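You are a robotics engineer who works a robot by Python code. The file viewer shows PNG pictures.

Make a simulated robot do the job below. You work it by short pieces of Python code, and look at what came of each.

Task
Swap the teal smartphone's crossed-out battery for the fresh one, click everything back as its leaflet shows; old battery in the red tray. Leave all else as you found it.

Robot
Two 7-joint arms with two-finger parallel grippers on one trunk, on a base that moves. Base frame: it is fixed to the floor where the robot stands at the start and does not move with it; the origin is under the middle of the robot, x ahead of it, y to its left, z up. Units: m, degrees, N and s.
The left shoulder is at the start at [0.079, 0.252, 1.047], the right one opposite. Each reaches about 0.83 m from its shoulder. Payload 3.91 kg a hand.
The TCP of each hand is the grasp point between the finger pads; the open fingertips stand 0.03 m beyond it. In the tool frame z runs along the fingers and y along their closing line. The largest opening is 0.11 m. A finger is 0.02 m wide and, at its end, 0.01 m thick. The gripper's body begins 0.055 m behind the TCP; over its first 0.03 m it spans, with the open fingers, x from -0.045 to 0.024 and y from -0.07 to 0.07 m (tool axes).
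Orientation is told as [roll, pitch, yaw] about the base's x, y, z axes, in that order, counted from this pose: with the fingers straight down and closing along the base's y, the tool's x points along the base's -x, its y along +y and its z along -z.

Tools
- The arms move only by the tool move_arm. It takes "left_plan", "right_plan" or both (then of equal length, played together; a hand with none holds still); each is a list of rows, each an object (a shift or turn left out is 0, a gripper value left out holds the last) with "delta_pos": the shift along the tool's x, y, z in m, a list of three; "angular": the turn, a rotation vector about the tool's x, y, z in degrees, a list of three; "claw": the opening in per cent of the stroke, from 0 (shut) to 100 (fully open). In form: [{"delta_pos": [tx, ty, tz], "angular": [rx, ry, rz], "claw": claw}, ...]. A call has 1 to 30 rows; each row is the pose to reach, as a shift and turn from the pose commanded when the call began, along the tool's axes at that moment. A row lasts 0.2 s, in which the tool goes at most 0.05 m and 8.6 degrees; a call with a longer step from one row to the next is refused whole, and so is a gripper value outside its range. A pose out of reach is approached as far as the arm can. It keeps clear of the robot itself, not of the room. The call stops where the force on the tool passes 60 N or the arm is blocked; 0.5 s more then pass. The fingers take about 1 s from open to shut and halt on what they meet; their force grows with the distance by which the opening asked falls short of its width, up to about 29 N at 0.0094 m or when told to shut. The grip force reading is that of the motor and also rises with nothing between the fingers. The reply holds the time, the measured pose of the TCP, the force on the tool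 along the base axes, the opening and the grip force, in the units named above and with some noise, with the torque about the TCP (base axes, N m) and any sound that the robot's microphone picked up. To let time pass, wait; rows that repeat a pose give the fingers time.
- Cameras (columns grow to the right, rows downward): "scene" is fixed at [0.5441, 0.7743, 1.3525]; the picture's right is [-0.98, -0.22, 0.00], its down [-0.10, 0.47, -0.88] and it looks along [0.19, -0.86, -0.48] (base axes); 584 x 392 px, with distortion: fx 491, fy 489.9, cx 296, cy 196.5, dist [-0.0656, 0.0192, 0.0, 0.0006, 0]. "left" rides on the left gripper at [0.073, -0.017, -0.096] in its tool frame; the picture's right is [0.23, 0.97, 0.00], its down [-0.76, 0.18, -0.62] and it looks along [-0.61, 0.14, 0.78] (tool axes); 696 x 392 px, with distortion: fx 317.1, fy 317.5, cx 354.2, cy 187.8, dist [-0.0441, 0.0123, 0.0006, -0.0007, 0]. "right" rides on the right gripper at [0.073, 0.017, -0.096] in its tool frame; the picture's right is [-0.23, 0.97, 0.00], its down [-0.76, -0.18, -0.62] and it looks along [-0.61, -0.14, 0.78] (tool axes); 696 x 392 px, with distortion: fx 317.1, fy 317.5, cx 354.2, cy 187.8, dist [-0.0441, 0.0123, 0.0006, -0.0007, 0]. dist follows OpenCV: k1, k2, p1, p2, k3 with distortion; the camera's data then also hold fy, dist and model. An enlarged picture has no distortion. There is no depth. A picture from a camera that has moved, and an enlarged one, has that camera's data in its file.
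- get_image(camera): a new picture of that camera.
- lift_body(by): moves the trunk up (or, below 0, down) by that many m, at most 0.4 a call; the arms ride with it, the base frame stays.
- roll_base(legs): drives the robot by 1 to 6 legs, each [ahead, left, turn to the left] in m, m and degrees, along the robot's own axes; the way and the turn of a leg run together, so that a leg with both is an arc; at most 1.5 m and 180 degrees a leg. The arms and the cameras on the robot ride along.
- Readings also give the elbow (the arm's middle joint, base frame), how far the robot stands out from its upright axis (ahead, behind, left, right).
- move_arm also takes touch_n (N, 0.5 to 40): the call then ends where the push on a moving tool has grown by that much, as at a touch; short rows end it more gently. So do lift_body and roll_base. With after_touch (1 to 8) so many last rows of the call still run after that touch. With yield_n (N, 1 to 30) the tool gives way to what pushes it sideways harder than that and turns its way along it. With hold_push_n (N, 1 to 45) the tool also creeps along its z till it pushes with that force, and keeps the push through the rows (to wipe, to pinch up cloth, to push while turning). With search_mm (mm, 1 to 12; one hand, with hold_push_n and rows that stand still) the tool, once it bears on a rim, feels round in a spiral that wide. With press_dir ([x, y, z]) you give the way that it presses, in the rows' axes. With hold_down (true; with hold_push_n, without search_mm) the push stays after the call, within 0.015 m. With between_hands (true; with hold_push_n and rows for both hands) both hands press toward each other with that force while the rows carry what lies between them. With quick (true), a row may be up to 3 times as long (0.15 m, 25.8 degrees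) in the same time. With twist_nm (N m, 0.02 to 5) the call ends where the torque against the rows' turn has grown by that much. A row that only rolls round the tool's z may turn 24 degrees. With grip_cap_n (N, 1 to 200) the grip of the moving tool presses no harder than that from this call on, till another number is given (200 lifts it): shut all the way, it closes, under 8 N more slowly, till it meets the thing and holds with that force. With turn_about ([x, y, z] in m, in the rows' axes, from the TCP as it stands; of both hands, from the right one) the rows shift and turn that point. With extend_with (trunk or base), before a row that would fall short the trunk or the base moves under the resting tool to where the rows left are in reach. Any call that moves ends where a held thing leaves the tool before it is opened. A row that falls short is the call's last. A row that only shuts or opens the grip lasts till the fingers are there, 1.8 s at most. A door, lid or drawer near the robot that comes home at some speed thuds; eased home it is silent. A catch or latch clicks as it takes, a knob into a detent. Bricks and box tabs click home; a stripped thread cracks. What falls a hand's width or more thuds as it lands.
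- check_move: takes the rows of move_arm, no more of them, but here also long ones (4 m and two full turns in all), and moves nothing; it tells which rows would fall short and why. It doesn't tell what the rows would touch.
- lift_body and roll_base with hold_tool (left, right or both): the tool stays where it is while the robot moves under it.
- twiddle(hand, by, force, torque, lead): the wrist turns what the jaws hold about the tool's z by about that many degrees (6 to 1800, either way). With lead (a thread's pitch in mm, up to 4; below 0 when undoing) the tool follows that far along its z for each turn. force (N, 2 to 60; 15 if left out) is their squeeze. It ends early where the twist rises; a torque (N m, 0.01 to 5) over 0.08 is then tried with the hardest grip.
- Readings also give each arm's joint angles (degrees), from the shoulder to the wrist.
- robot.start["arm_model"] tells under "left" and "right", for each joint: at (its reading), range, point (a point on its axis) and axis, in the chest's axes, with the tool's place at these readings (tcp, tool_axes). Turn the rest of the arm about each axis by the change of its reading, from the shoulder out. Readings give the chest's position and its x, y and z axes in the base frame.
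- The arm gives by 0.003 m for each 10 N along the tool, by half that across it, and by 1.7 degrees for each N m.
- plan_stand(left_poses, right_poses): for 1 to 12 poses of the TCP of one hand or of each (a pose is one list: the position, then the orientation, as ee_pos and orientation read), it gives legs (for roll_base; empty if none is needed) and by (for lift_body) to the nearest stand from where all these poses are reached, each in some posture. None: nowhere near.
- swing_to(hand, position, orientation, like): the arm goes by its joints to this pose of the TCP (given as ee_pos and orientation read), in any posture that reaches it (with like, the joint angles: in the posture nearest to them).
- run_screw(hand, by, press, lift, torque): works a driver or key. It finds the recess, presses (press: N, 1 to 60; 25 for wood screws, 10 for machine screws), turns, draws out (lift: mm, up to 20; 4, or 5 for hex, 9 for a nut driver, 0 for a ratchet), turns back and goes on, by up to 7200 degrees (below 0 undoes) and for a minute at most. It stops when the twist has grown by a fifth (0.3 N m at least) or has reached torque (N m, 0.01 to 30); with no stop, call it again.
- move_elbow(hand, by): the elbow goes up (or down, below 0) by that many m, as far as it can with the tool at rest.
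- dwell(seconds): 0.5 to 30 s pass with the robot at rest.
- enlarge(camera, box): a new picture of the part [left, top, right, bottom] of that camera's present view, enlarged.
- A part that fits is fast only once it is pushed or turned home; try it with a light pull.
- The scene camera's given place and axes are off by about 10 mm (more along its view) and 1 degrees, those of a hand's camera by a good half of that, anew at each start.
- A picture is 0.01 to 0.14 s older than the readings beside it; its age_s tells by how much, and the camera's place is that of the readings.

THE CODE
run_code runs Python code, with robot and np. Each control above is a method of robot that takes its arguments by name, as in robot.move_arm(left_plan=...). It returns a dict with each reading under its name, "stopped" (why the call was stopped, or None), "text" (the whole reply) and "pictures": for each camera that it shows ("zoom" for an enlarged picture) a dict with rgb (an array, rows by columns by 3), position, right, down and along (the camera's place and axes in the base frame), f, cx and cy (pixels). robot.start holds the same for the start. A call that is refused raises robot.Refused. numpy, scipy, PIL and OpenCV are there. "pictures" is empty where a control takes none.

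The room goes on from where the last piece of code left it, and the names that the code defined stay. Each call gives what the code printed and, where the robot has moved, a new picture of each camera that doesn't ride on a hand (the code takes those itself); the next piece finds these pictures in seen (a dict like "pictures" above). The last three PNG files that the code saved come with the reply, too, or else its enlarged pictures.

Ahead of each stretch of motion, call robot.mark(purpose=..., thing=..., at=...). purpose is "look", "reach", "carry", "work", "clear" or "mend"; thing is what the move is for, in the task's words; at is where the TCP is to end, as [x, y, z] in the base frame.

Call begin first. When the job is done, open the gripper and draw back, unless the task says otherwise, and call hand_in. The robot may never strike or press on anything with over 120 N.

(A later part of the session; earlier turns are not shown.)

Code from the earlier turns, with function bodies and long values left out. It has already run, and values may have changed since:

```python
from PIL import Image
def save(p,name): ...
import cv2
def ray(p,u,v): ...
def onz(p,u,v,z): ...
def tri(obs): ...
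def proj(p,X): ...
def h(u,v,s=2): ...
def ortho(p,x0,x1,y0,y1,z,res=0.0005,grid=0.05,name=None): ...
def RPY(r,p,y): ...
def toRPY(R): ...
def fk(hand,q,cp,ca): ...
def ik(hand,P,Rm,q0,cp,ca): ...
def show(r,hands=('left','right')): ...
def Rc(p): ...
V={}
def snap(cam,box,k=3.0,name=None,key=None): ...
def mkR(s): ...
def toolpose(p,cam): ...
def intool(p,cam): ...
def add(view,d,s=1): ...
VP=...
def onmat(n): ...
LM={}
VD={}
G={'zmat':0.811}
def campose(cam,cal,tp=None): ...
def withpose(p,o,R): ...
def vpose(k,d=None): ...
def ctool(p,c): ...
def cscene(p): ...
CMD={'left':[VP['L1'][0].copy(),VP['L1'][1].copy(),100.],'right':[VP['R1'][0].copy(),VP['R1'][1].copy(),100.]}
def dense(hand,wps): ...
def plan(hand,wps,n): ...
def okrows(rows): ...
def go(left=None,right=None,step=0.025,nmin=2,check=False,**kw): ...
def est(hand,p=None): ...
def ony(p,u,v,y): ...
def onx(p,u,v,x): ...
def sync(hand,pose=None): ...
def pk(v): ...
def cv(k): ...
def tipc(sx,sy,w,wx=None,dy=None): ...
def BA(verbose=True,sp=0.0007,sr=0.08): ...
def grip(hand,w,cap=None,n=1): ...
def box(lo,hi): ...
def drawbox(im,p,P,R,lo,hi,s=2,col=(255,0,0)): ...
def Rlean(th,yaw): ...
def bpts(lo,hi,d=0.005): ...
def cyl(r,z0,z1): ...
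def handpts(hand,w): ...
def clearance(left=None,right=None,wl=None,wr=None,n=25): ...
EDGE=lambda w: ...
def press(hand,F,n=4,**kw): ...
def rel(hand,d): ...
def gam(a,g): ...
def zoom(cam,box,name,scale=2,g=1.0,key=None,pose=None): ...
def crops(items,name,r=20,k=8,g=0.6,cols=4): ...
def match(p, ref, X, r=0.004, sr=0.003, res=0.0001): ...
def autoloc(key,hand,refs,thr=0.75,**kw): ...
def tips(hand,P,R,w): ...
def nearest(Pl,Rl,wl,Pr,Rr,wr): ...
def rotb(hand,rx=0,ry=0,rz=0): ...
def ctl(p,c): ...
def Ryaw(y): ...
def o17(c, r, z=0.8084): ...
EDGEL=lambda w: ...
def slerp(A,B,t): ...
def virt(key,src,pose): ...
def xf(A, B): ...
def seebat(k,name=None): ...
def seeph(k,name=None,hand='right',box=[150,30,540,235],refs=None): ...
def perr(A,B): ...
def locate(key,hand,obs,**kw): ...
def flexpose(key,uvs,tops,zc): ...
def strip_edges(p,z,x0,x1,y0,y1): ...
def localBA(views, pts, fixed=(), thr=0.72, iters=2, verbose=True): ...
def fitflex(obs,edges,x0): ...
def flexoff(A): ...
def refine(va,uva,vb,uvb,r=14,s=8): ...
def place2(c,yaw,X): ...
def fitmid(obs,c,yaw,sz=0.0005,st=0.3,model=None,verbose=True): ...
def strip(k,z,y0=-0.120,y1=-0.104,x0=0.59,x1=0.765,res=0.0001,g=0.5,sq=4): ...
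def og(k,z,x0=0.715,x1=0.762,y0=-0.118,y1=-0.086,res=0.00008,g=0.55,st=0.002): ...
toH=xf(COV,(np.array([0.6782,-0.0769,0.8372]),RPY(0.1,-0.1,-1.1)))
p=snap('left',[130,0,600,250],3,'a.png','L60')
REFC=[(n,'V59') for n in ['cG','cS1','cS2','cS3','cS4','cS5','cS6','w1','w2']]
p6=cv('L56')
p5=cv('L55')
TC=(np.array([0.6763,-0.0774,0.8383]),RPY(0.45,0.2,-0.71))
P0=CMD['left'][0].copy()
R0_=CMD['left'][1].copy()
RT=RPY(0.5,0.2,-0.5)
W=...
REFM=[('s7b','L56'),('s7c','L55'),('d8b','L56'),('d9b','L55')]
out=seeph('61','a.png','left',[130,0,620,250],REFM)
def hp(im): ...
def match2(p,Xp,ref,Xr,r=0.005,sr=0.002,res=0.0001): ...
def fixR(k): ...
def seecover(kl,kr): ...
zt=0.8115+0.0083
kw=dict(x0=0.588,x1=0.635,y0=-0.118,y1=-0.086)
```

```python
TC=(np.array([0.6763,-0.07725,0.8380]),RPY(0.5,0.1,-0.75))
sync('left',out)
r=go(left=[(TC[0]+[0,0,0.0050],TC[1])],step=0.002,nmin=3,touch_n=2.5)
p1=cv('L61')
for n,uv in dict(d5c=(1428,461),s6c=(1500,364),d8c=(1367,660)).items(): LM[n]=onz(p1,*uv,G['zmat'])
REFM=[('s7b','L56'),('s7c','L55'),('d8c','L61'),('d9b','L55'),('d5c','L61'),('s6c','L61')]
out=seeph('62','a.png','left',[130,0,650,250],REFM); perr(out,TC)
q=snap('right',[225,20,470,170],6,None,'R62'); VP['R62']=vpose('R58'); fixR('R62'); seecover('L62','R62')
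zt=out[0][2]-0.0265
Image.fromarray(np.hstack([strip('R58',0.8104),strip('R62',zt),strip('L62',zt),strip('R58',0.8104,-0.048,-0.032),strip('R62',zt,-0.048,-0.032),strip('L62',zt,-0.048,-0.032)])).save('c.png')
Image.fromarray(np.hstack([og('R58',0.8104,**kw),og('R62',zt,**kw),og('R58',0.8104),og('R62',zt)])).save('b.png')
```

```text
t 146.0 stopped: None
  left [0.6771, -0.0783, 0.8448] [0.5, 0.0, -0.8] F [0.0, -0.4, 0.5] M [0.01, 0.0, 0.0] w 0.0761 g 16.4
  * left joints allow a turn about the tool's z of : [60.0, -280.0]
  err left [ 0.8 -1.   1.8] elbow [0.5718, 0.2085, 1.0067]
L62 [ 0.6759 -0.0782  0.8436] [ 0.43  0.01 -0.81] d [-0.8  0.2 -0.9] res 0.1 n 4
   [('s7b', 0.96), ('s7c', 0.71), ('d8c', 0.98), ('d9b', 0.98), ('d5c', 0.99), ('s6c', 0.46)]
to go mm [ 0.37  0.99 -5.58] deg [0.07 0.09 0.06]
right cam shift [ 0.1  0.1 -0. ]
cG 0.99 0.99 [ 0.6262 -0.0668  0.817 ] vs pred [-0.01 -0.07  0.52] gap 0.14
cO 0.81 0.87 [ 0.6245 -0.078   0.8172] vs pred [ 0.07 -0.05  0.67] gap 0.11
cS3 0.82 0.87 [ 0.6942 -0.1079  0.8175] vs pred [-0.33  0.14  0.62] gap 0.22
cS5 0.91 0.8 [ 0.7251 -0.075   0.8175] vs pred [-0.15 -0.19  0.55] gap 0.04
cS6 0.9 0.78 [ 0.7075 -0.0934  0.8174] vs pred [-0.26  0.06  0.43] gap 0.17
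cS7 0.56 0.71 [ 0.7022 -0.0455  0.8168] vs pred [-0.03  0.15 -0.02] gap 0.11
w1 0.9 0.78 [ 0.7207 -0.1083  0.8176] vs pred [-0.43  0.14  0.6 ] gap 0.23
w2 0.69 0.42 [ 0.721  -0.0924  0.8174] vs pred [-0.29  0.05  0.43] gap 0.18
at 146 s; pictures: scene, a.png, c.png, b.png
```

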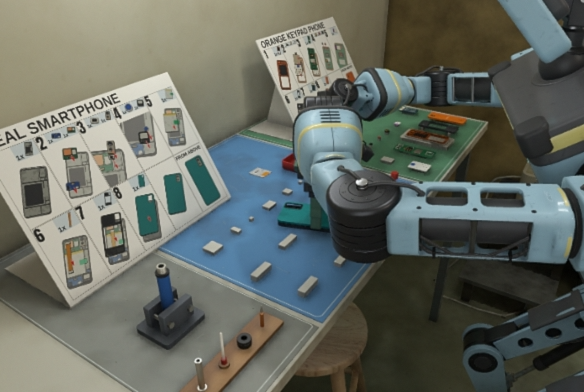

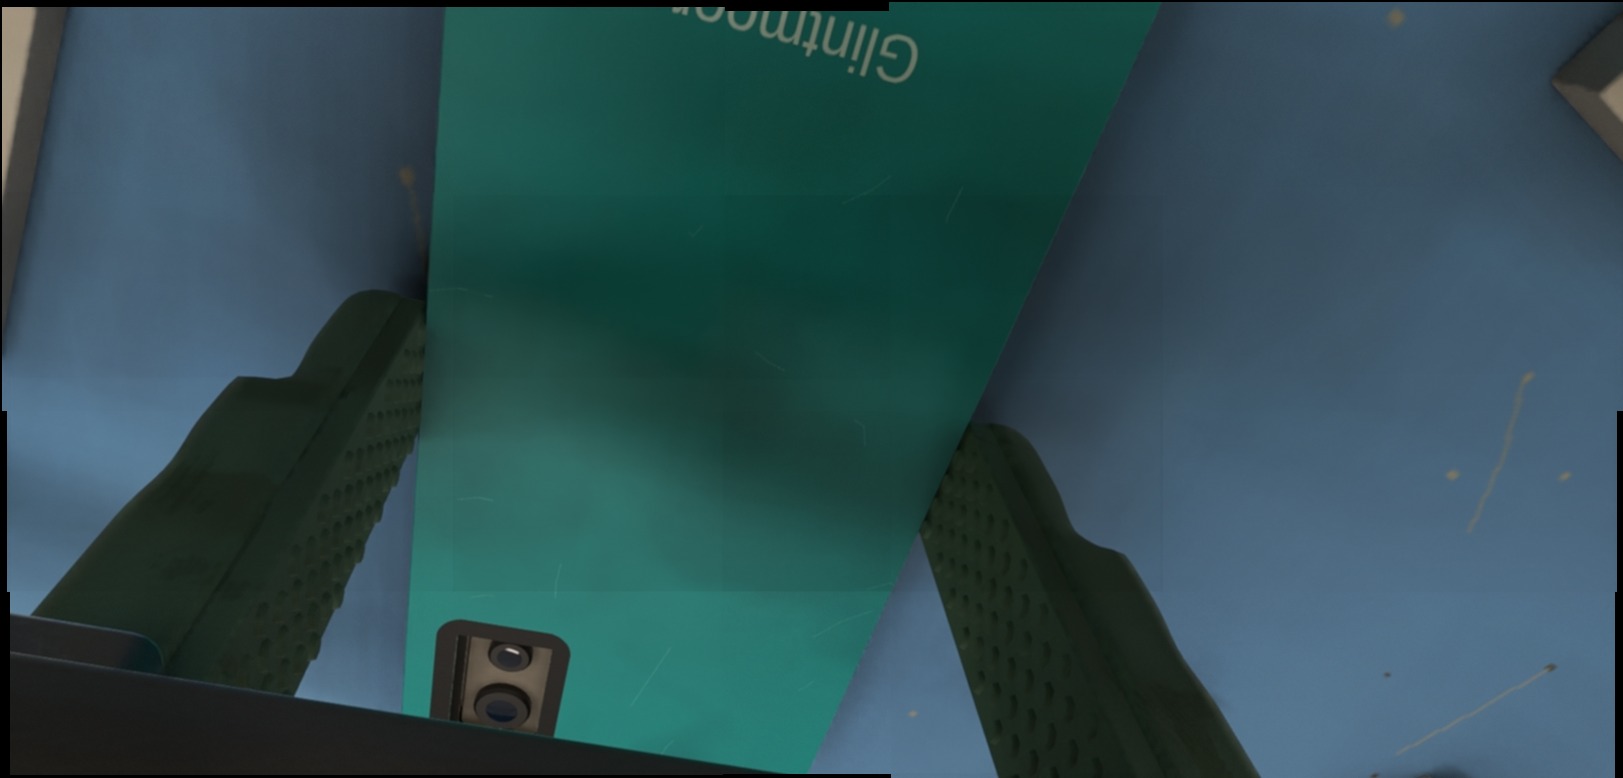

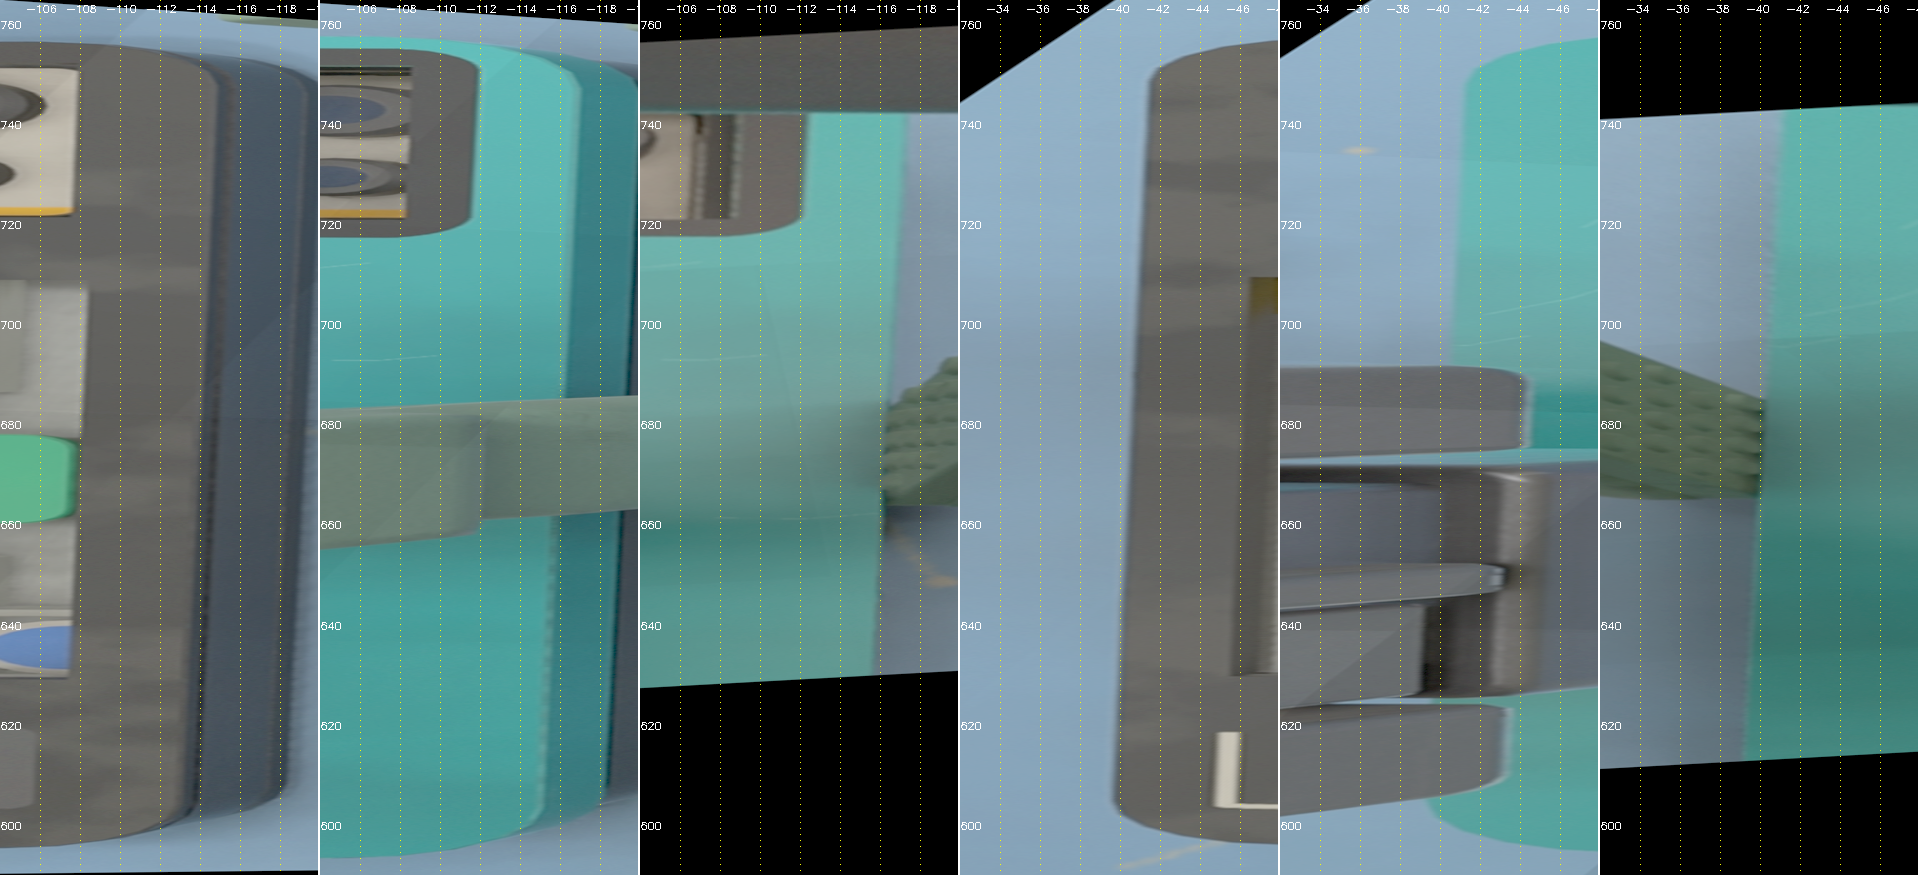

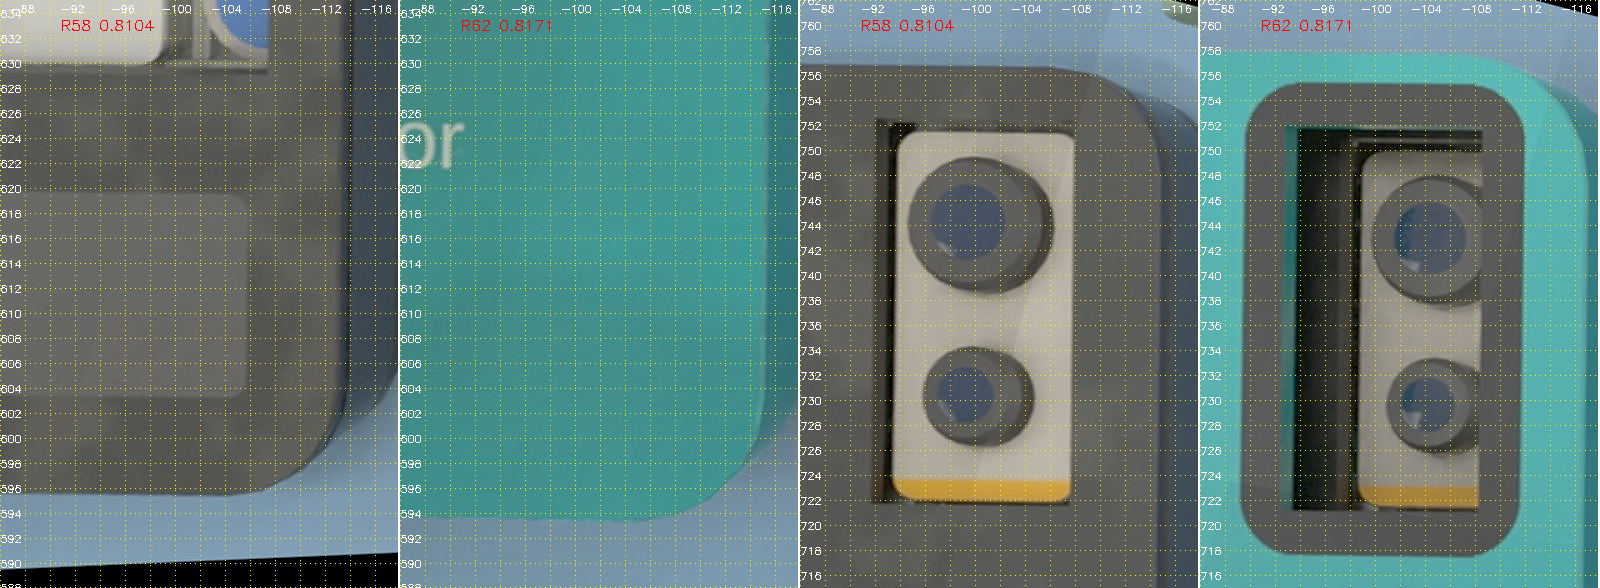

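```python
sync('left',out)
r=go(left=[(rel('left',[0.0005,0.0007,-0.0013]),RPY(0.5,0.07,-0.77)),(rel('left',[0.0005,0.0007,-0.0072]),RPY(0.5,0.07,-0.77))],step=0.0015,nmin=4,touch_n=3)
out=seeph('63','a.png','left',[130,0,650,250],REFM); perr(out,TC)
q=snap('right',[225,20,470,170],6,'a.png','R63'); VP['R63']=vpose('R58'); fixR('R63'); seecover('L63','R63')
zt=out[0][2]-0.0263
Image.fromarray(np.hstack([strip('R58',0.8104),strip('R63',zt),strip('L63',zt),strip('R58',0.8104,-0.048,-0.032),strip('R63',zt,-0.048,-0.032),strip('L63',zt,-0.048,-0.032)])).save('c.png')
Image.fromarray(np.hstack([og('R58',0.8104,**kw),og('R63',zt,**kw),og('R58',0.8104),og('R63',zt)])).save('b.png')
```

```text
t 147.7 stopped: stopped in row 5 (left hand): the force on the tool changed by as much as was asked; the commanded pose now lies on the row's line, as far along as the tool got
  left [0.6778, -0.0765, 0.8381] [0.4, 0.2, -0.7] F [-0.5, -0.1, -0.2] M [0.02, 0.08, 0.02] w 0.0761 g 16.0
  * left joints allow a turn about the tool's z of : [60.0, -280.0]
  * heard : snap
  * stopped in row 5 (left hand) : the force on the tool changed by as much as was asked; the commanded pose now lies on the row's line, as far along as the tool got
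  err left [1.4 1.  1.7] elbow [0.5702, 0.2101, 1.0027]
L63 [ 0.6763 -0.0767  0.8388] [ 0.4   0.11 -0.73] d [-1.  -0.1  0.3] res 0.5 n 5
   [('s7b', 0.94), ('s7c', 0.91), ('d8c', 0.97), ('d9b', 0.98), ('d5c', 0.99), ('s6c', 0.46)]
to go mm [ 0.04 -0.52 -0.81] deg [ 0.09 -0.01 -0.02]
right cam shift [ 0.1  0.2 -0. ]
cG 0.99 0.98 [ 0.6265 -0.0653  0.812 ] vs pred [0.03 0.   0.15] gap 0.12
cO 0.8 0.89 [ 0.6248 -0.0766  0.8122] vs pred [ 0.06 -0.04  0.38] gap 0.01
cS3 0.85 0.86 [ 0.6947 -0.1064  0.8125] vs pred [-0.23  0.1   0.44] gap 0.17
cS5 0.91 0.74 [ 0.7264 -0.0731  0.8117] vs pred [ 0.9   0.23 -0.45] gap 0.49
cS6 0.8 0.75 [ 0.7078 -0.0919  0.8126] vs pred [-0.26  0.06  0.44] gap 0.18
cS7 0.73 0.7 [ 0.7024 -0.044   0.8121] vs pred [-0.03  0.1   0.11] gap 0.12
w1 0.73 0.67 [ 0.721  -0.1068  0.8129] vs pred [-0.44  0.16  0.73] gap 0.23
w2 0.57 0.37 [ 0.7212 -0.0911  0.813 ] vs pred [-0.36 -0.22  0.86] gap 0.6
at 148 s; pictures: scene, a.png, c.png, b.png
```

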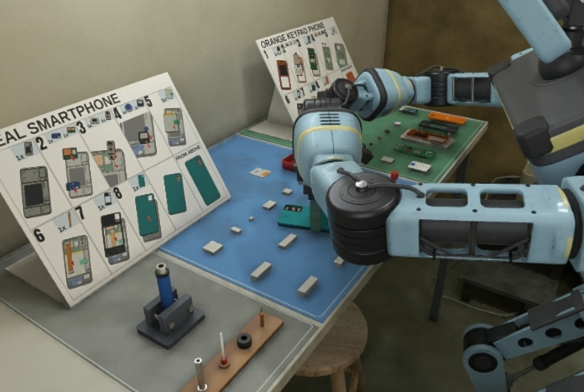

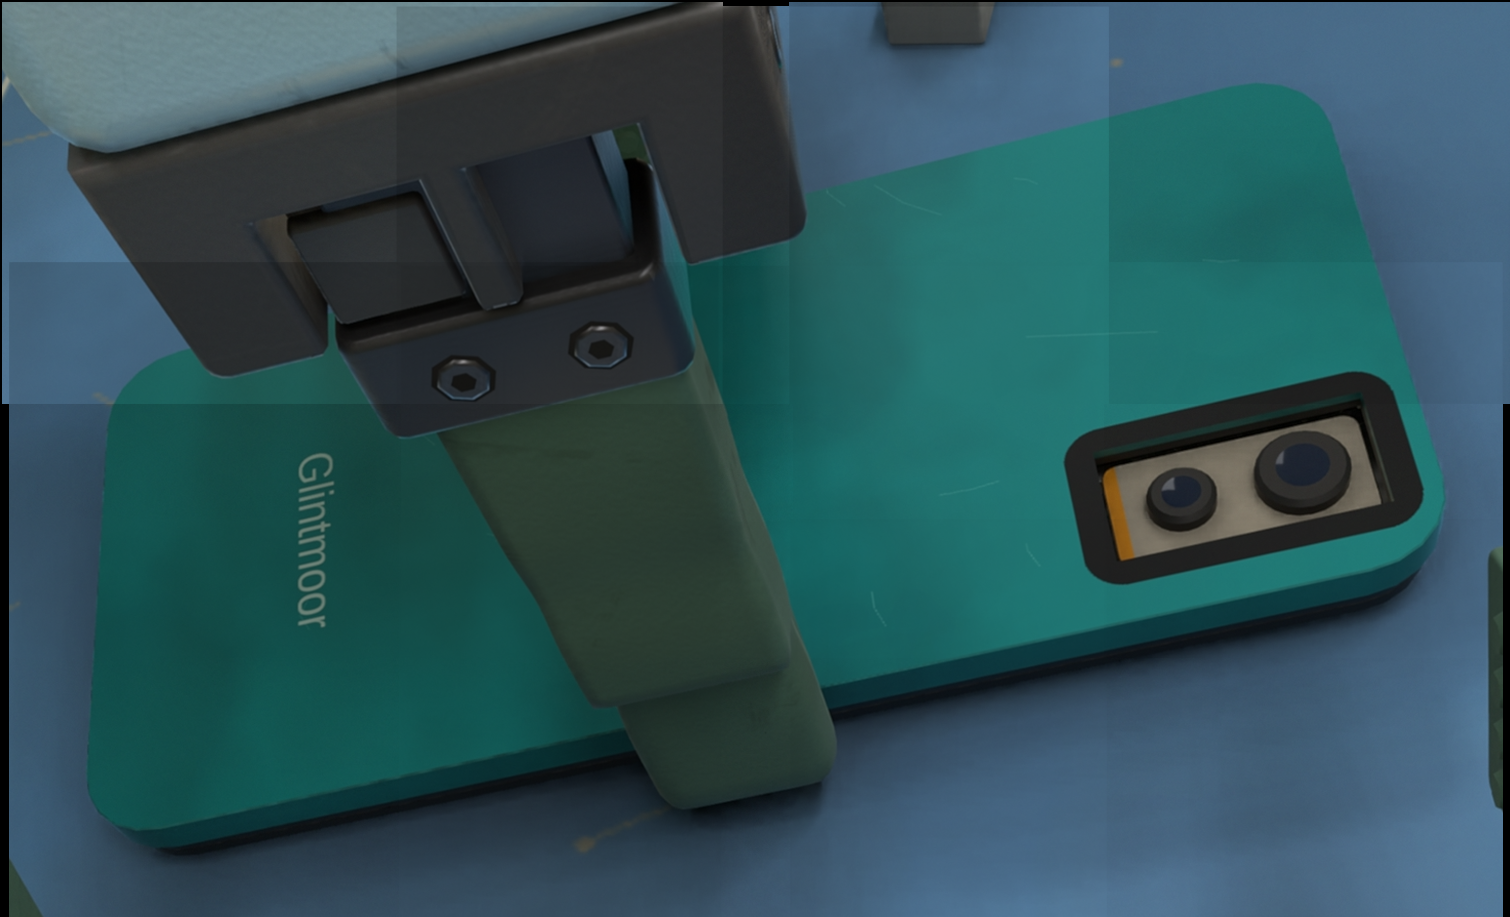

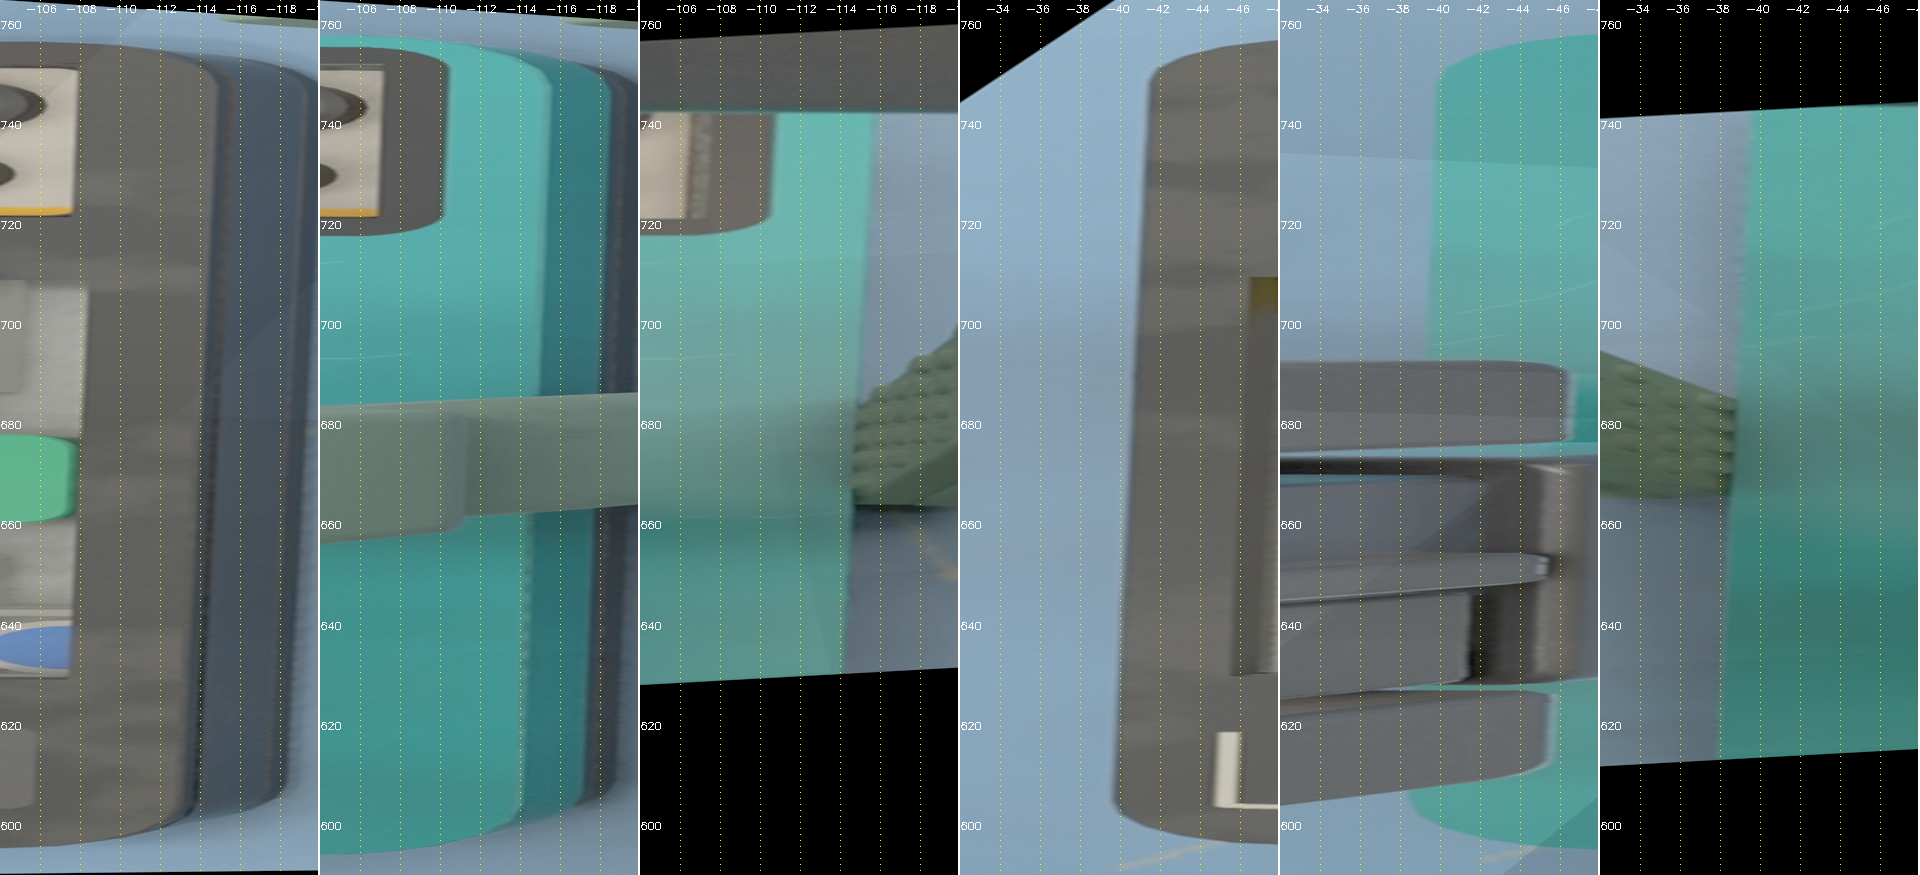

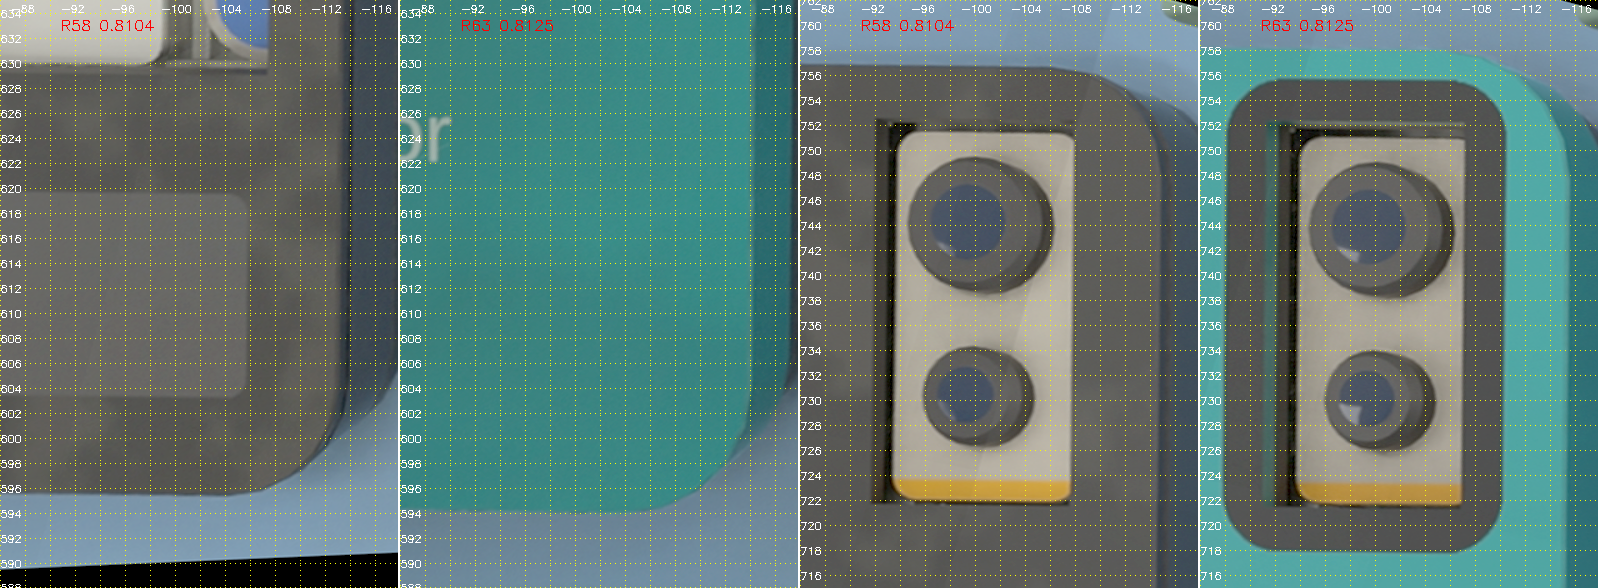

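```python
for n,X in (('lens big',np.array([0.7442,-0.0999,0.8109])),('lens small',np.array([0.7304,-0.0996,0.8108]))):
    ur,s1,Y1=match(cv('R63'),cv('R58'),X,r=0.0035,sr=0.003); print(n,'right cam',round(s1,2),((Y1-X)*1000).round(2))
    ul,s2,Y2=match(cv('L63'),cv('L57'),X,r=0.003,sr=0.003); print(n,'left cam',round(s2,2),((Y2-X)*1000).round(2))
    Y,e=tri([(cv('R63'),*ur),(cv('L63'),*ul)]); print('  moved',((Y-X)*1000).round(2),e)
a=zoom('scene',[270,190,345,240],None,key='S63')
print([(k,V[k]['rgb'].shape,round(V[k]['f'])) for k in V if k[0]=='S'])
def sview(k,c,k6=12,w=700,hh=420):
    p=cv(k); u,v=proj(p,c); s=k6*491/p['f']; A=np.array([[s,0,w/2-s*u],[0,s,hh/2-s*v]]); return gam(cv2.warpAffine(p['rgb'],A,(w,hh),flags=cv2.INTER_CUBIC),0.6)
c=np.array([0.72,-0.06,0.808])
Image.fromarray(np.vstack([np.hstack([sview('S63',c),sview('S2',c)]),np.hstack([sview('S3',c),sview('SA',c)])])).save('a.png')
```

```text
lens big right cam 0.88 [0.1 1.5 0. ]
lens big left cam 0.37 [ 2.4 -3.   0. ]
  moved [-1.2  -2.25  3.98] [np.float64(0.0006795941340295536), np.float64(0.000679594134029487)]
lens small right cam 0.89 [0.  1.5 0. ]
lens small left cam 1.0 [0.6 0.6 0. ]
  moved [-0.18  0.71  0.9 ] [np.float64(9.353155755213481e-05), np.float64(9.353155755231878e-05)]
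[('S0', (391, 584, 3), 2042), ('S2', (391, 584, 3), 926), ('S3', (391, 584, 3), 2945), ('SA', (391, 584, 3), 5736), ('S4', (391, 584, 3), 4776), ('S5', (391, 584, 3), 4080), ('S6', (391, 584, 3), 2941), ('S7', (391, 584, 3), 4776), ('S18', (391, 584, 3), 5736), ('S22', (391, 584, 3), 3183), ('S47', (391, 584, 3), 5736), ('S48', (808, 971, 3), 1964), ('S63', (391, 584, 3), 3820)]
at 148 s; pictures: a.png
```

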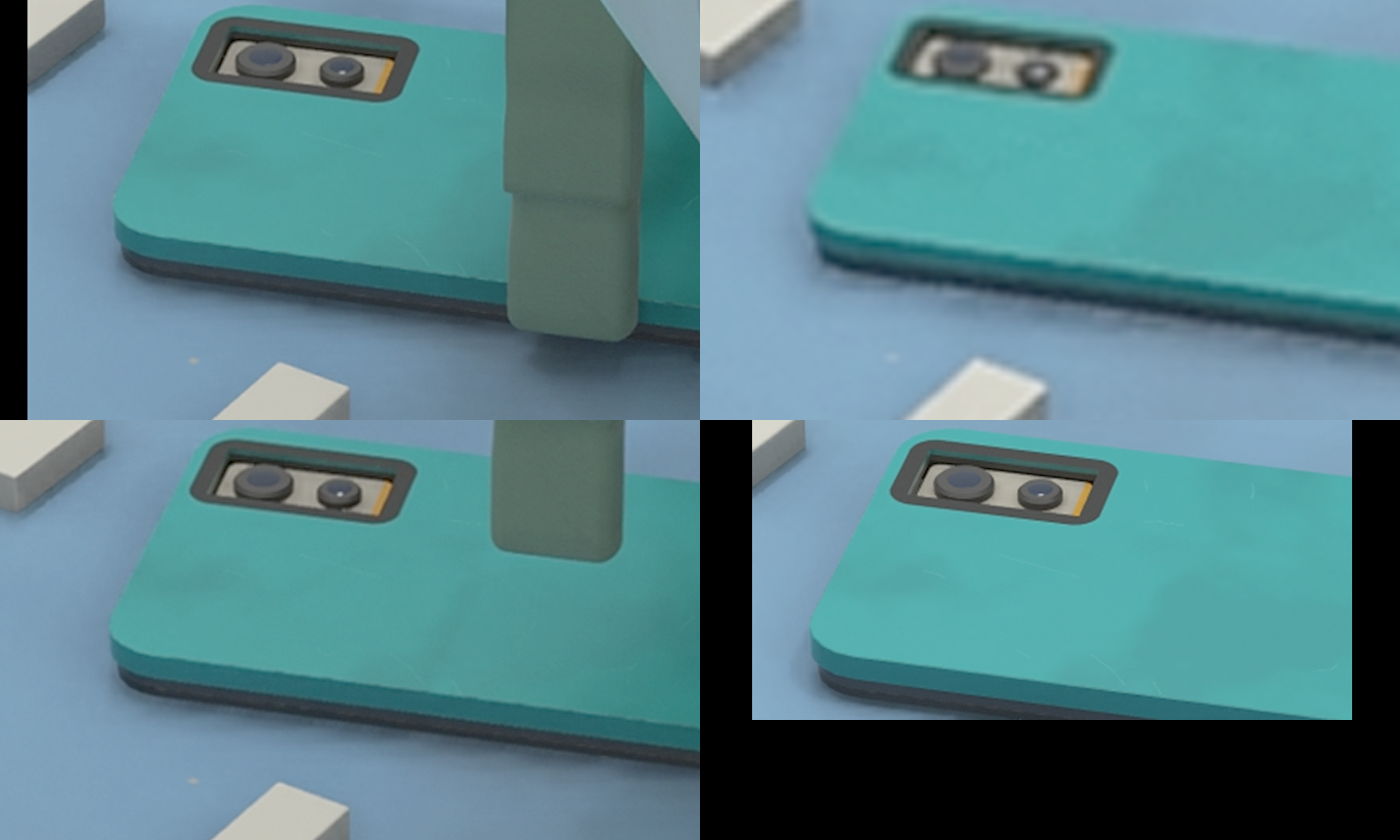

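```python
robot.mark(purpose='work',thing='back cover',at=[0.6763,-0.0767,0.8378])
r=press('left',12,n=3)
out=seeph('64',None,'left',[130,0,650,250],REFM)
q=snap('right',[225,20,470,170],6,'a.png','R64'); VP['R64']=vpose('R58'); fixR('R64'); seecover('L64','R64')
a=zoom('scene',[270,190,345,240],None,key='S64')
Image.fromarray(np.hstack([sview('S64',c),sview('S3',c)])).save('b.png')
```

```text
t 148.6 stopped: None
  left [0.6763, -0.0763, 0.8382] [0.7, 0.0, -0.7] F [-0.8, 1.5, 11.7] M [0.06, -0.02, -0.01] w 0.0761 g 16.2
  right [0.6831, -0.1915, 0.8856] [-0.7, 62.2, -91.6] F [0.4, 0.8, -0.4] M [-0.01, 0.0, 0.01] w 0.1098 g 0.1
  * left_mean force : [-0.05, 0.67, 9.42]
  * right_mean force : [-0.15, 0.12, -0.1]
  * left joints allow a turn about the tool's z of : [60.0, -280.0]
L64 [ 0.676  -0.0764  0.8378] [ 0.66 -0.11 -0.66] d [-0.3  0.5 -0.1] res 0.5 n 5
   [('s7b', 0.95), ('s7c', 0.92), ('d8c', 0.98), ('d9b', 0.98), ('d5c', 0.99), ('s6c', 0.46)]
right cam shift [-0.5  0.4 -0. ]
cG 0.99 0.98 [ 0.6264 -0.065   0.8118] vs pred [ 0.01 -0.09  1.07] gap 0.15
cO 0.82 0.89 [ 0.6246 -0.0763  0.8119] vs pred [ 0.06 -0.15  1.28] gap 0.03
cS3 0.84 0.86 [ 0.6945 -0.106   0.8116] vs pred [-0.32  0.11  0.57] gap 0.16
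cS5 0.91 0.7 [ 0.7257 -0.0725  0.8111] vs pred [ 0.32  0.28 -0.33] gap 0.38
cS6 0.81 0.78 [ 0.7075 -0.0915  0.8118] vs pred [-0.42  0.02  0.56] gap 0.06
cS7 0.71 0.71 [ 0.7022 -0.0436  0.8118] vs pred [-0.11  0.05  0.46] gap 0.08
w1 0.72 0.67 [ 0.7208 -0.1063  0.8118] vs pred [-0.53  0.14  0.61] gap 0.24
w2 0.59 0.36 [ 0.721  -0.0907  0.8121] vs pred [-0.48 -0.2   0.8 ] gap 0.66
at 149 s; pictures: scene, a.png, b.png
```

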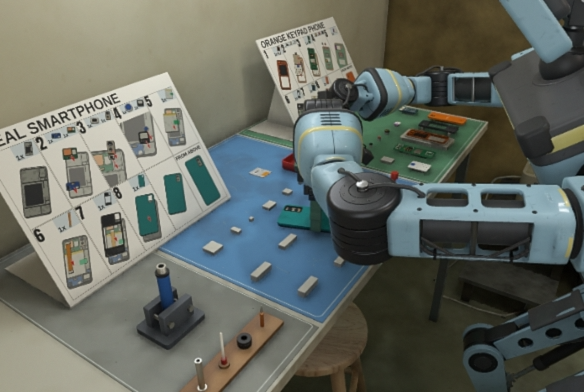

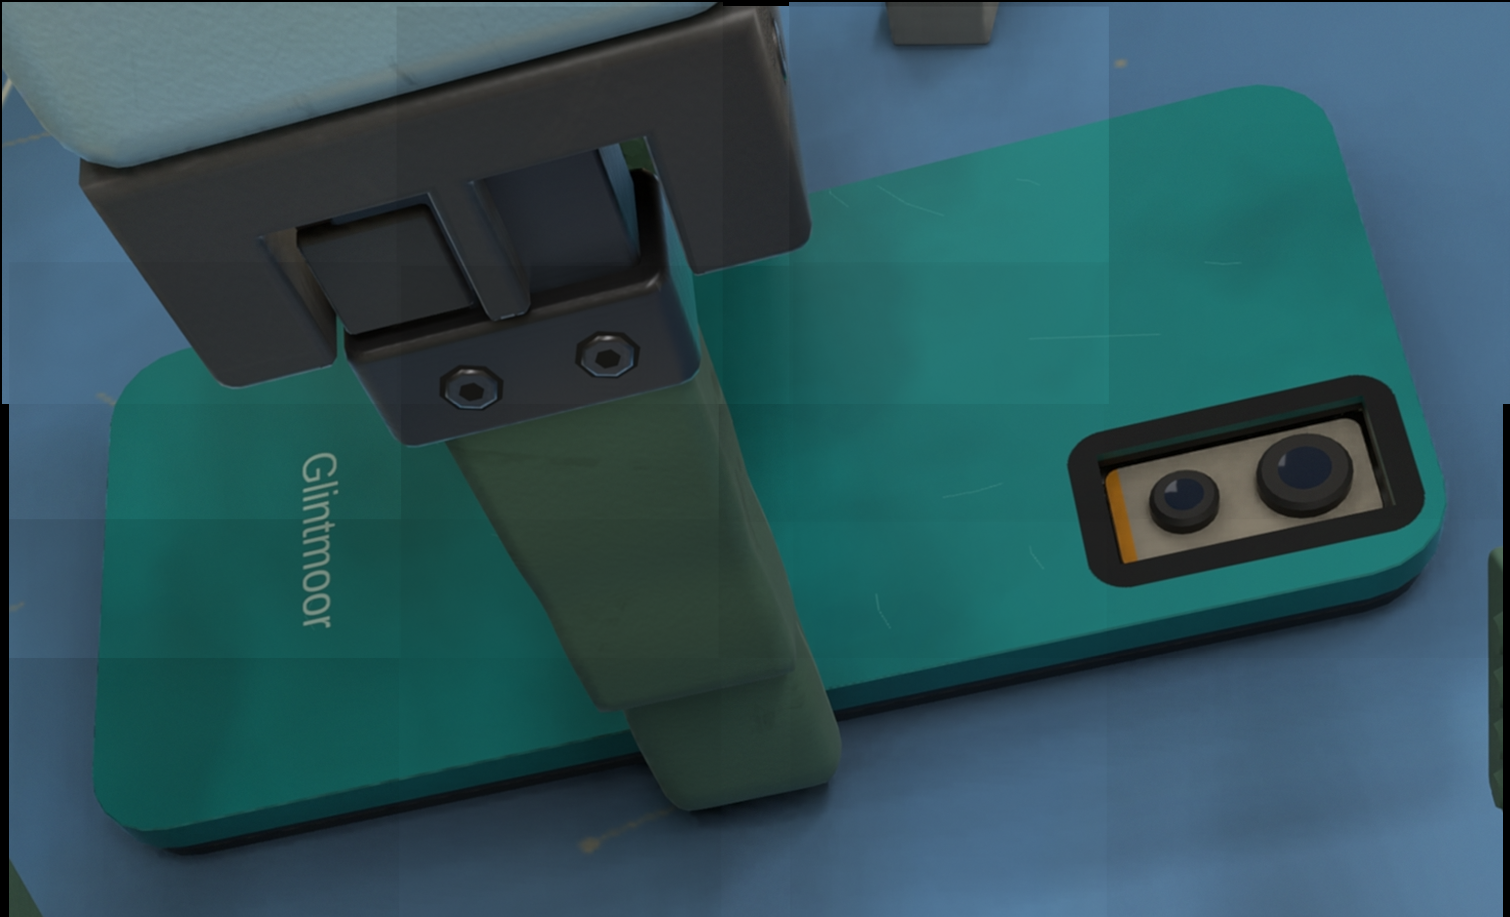

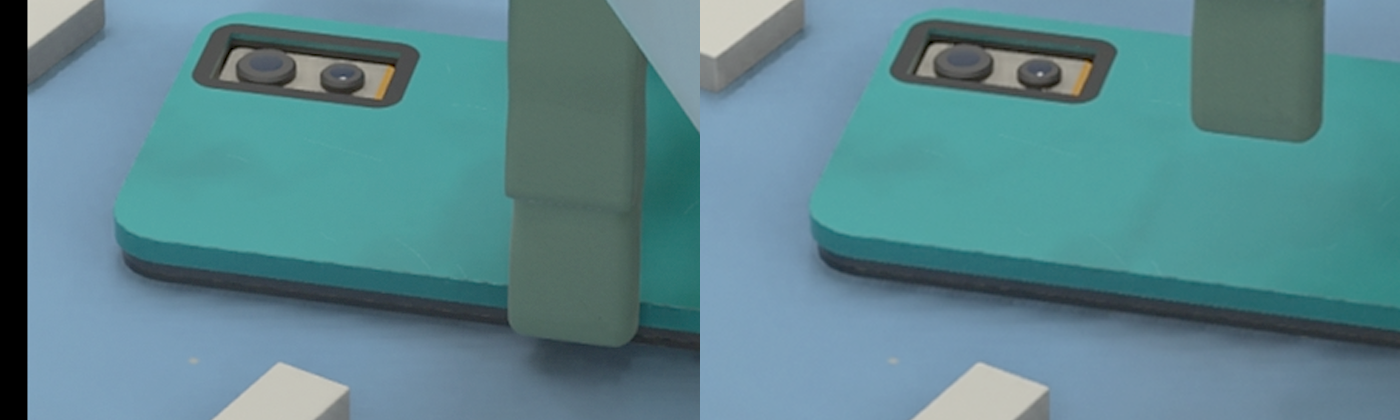

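```python
EL=np.array([0.60,0.04,0.97]); ER=np.array([0.63,-0.26,0.98])
robot.mark(purpose='clear',thing='back cover',at=[float(a) for a in EL])
CMD['left'][0]=np.array([0.6762,-0.0766,0.8378-0.0060]); CMD['left'][1]=RPY(0.45,0.1,-0.72)
up=[float(a) for a in CMD['left'][1].T@np.array([0,0,0.0045])]
r=robot.move_arm(left_plan=[{'delta_pos':up},{'delta_pos':up,'claw':0.092/0.11*100}],grip_cap_n=200); show(r,['left'])
CMD['left'][0]=CMD['left'][0]+[0,0,0.0045]; CMD['left'][2]=0.092/0.11*100
assert r['left_width']>0.085
WL=[(rel('left',[0,0,0.025]),None,0.10),(rel('left',[-0.02,0.03,0.08]),None,0.11),(EL,None,0.11)]
WR=[(rel('right',[-0.005,-0.015,0.03]),None),(ER,None)]
clearance(left=WL,right=WR); go(left=WL,right=WR,check=True)
r=go(left=WL,right=WR,step=0.025)
p=snap('scene',[170,130,420,330],4,'a.png','S65')
z=zoom('scene',[268,185,358,245],'b.png',g=0.8,key='S65b')
Image.fromarray(np.hstack([robot.start['pictures']['scene']['rgb'],robot.get_image(camera='scene')['pictures']['scene']['rgb']])).resize((1752,588),Image.LANCZOS).save('c.png')
```

```text
t 149.2 stopped: None
  left [0.6769, -0.0762, 0.8356] [0.6, 0.2, -0.7] F [0.7, -0.7, -0.1] M [-0.02, -0.01, -0.04] w 0.0918 g 0.0
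  * left joints allow a turn about the tool's z of : [60.0, -280.0]
gap mm [ 34  36  37  38  40  42  46  51  56  62  69  76  83  91  99 107 116 125 134 144 154 164 175 186 197] 
low L 0.8058 low R 0.8621
9 every row is in reach
t 151.4 stopped: None
  left [0.5993, 0.0409, 0.9716] [0.5, -0.1, -0.6] F [-0.2, -1.1, -0.1] M [0.01, 0.0, 0.01] w 0.11 g 0.0
  right [0.6298, -0.2604, 0.9815] [-0.7, 62.2, -91.6] F [-0.2, 1.2, -0.4] M [0.03, -0.03, 0.02] w 0.1098 g 0.1
  * left joints allow a turn about the tool's z of : [70.0, -280.0]
  * right joints allow a turn about the tool's z of : [240.0, -130.0]
  err left [-0.7  0.9  1.6] elbow [0.5414, 0.3362, 1.1033]
  err right [-0.2 -0.4  1.5] elbow [0.3761, -0.5943, 1.0089]
at 151 s; pictures: scene, a.png, b.png, c.png
```

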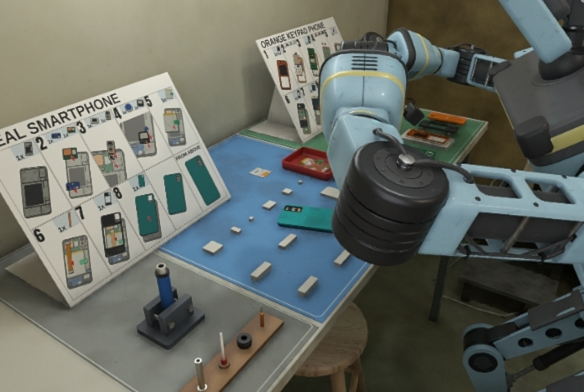

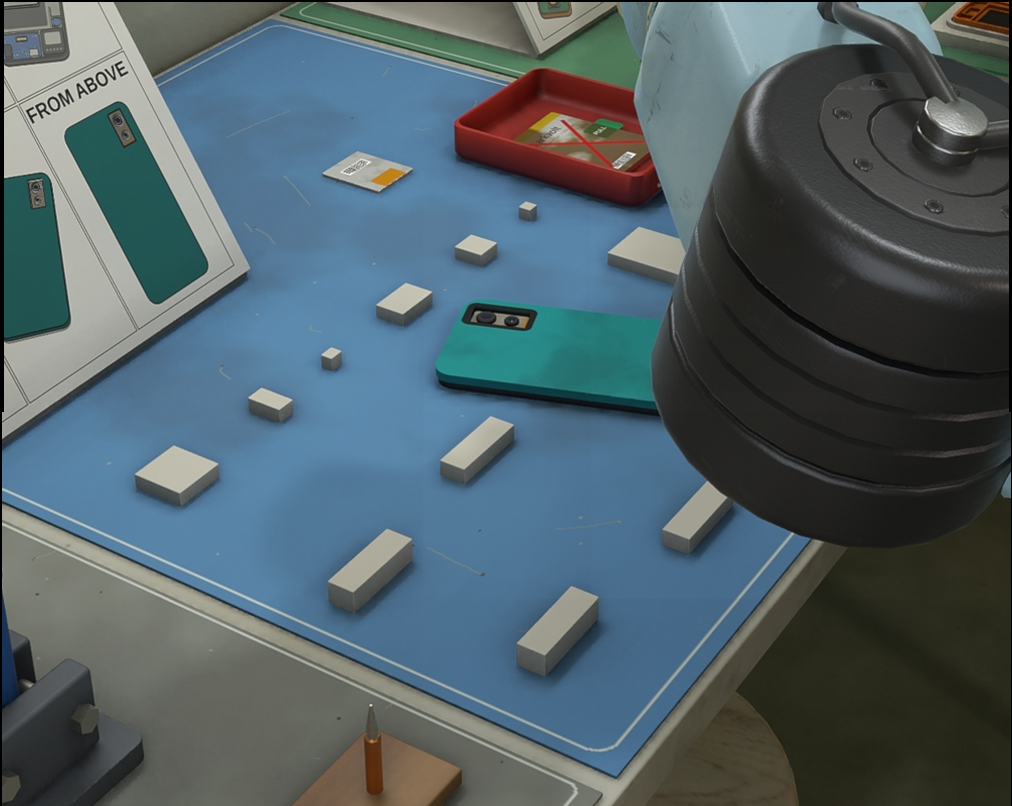

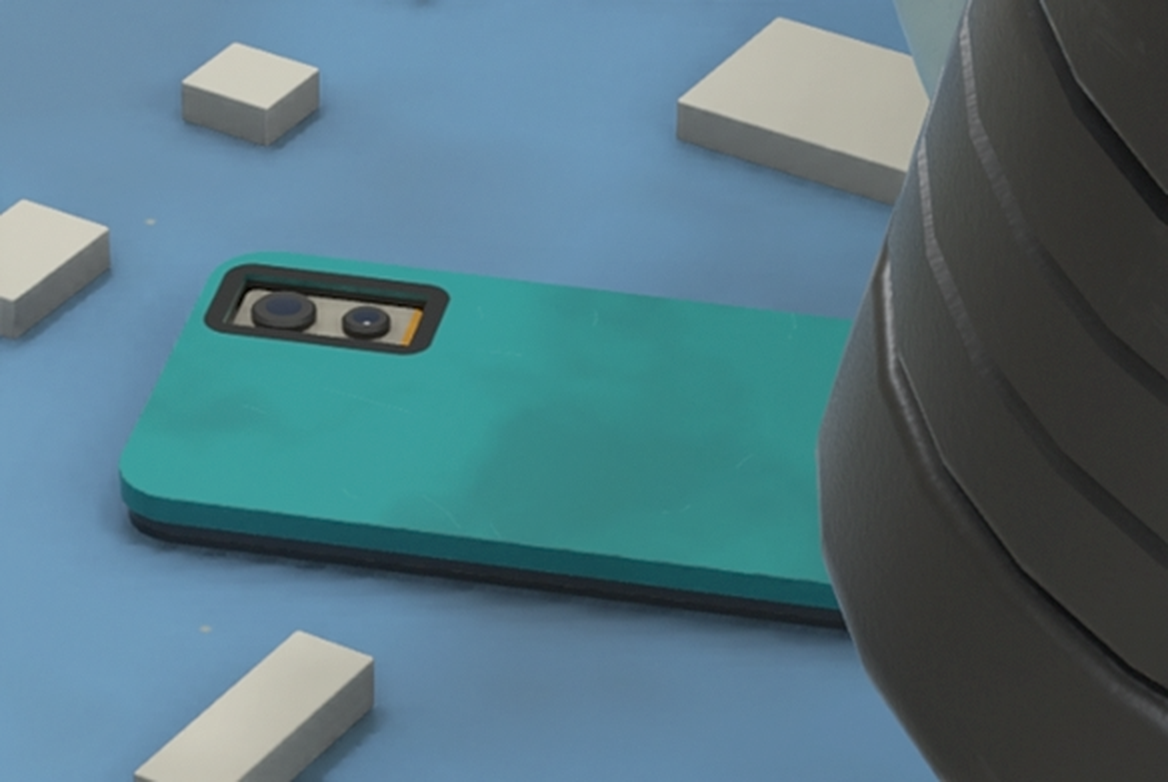

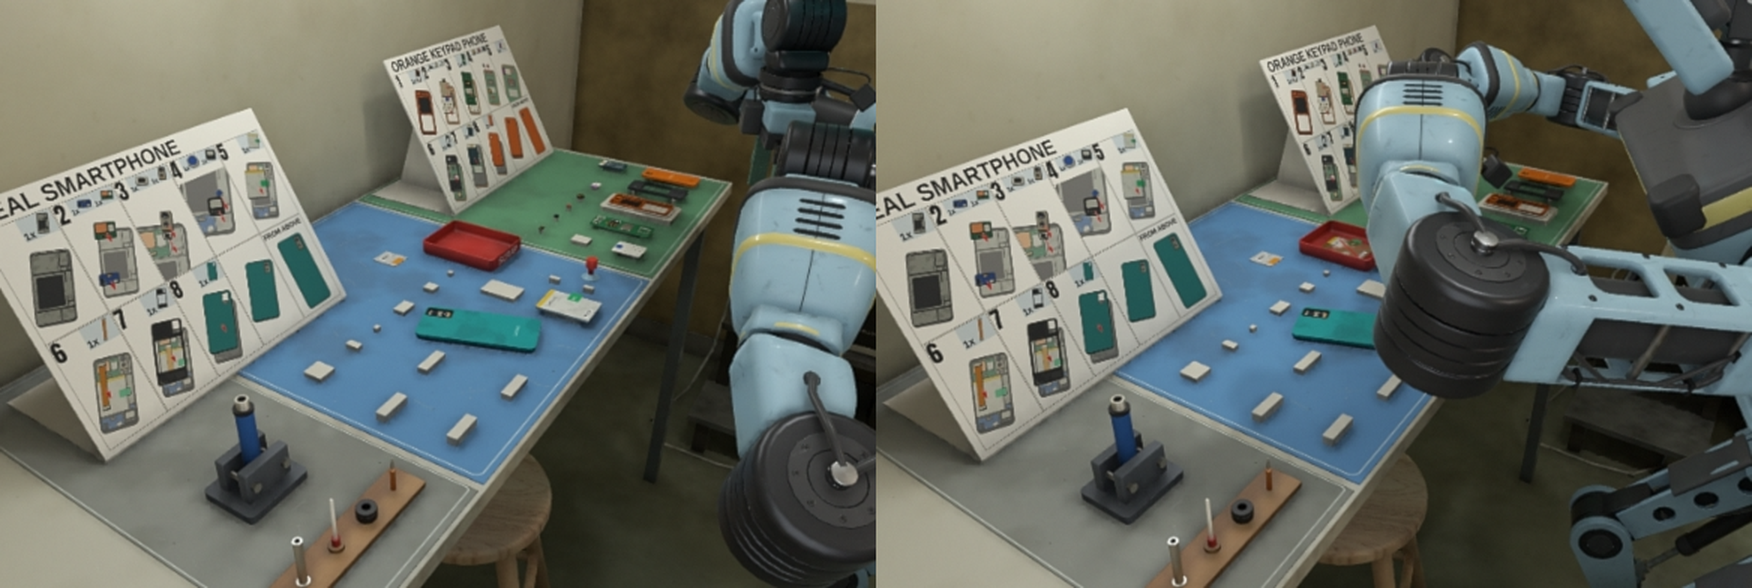

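```python
pl=snap('left',[0,0,696,300],2,'a.png','L65'); pr=snap('right',[0,0,696,392],2,'b.png','R65')
VP['L65']=est('left',pl); VP['R65']=est('right',pr)
for k in ('L65','R65'): print(k,{n:proj(cv(k),LM[n]).round() for n in ('suc','k1','B1','w1')})
```

```text
L65 {'suc': array([-569., -464.]), 'k1': array([-214., -405.]), 'B1': array([68., 55.]), 'w1': array([364., 318.])}
R65 {'suc': array([581., 597.]), 'k1': array([585., 500.]), 'B1': array([788., 417.]), 'w1': array([938., 220.])}
at 151 s; pictures: a.png, b.png
```

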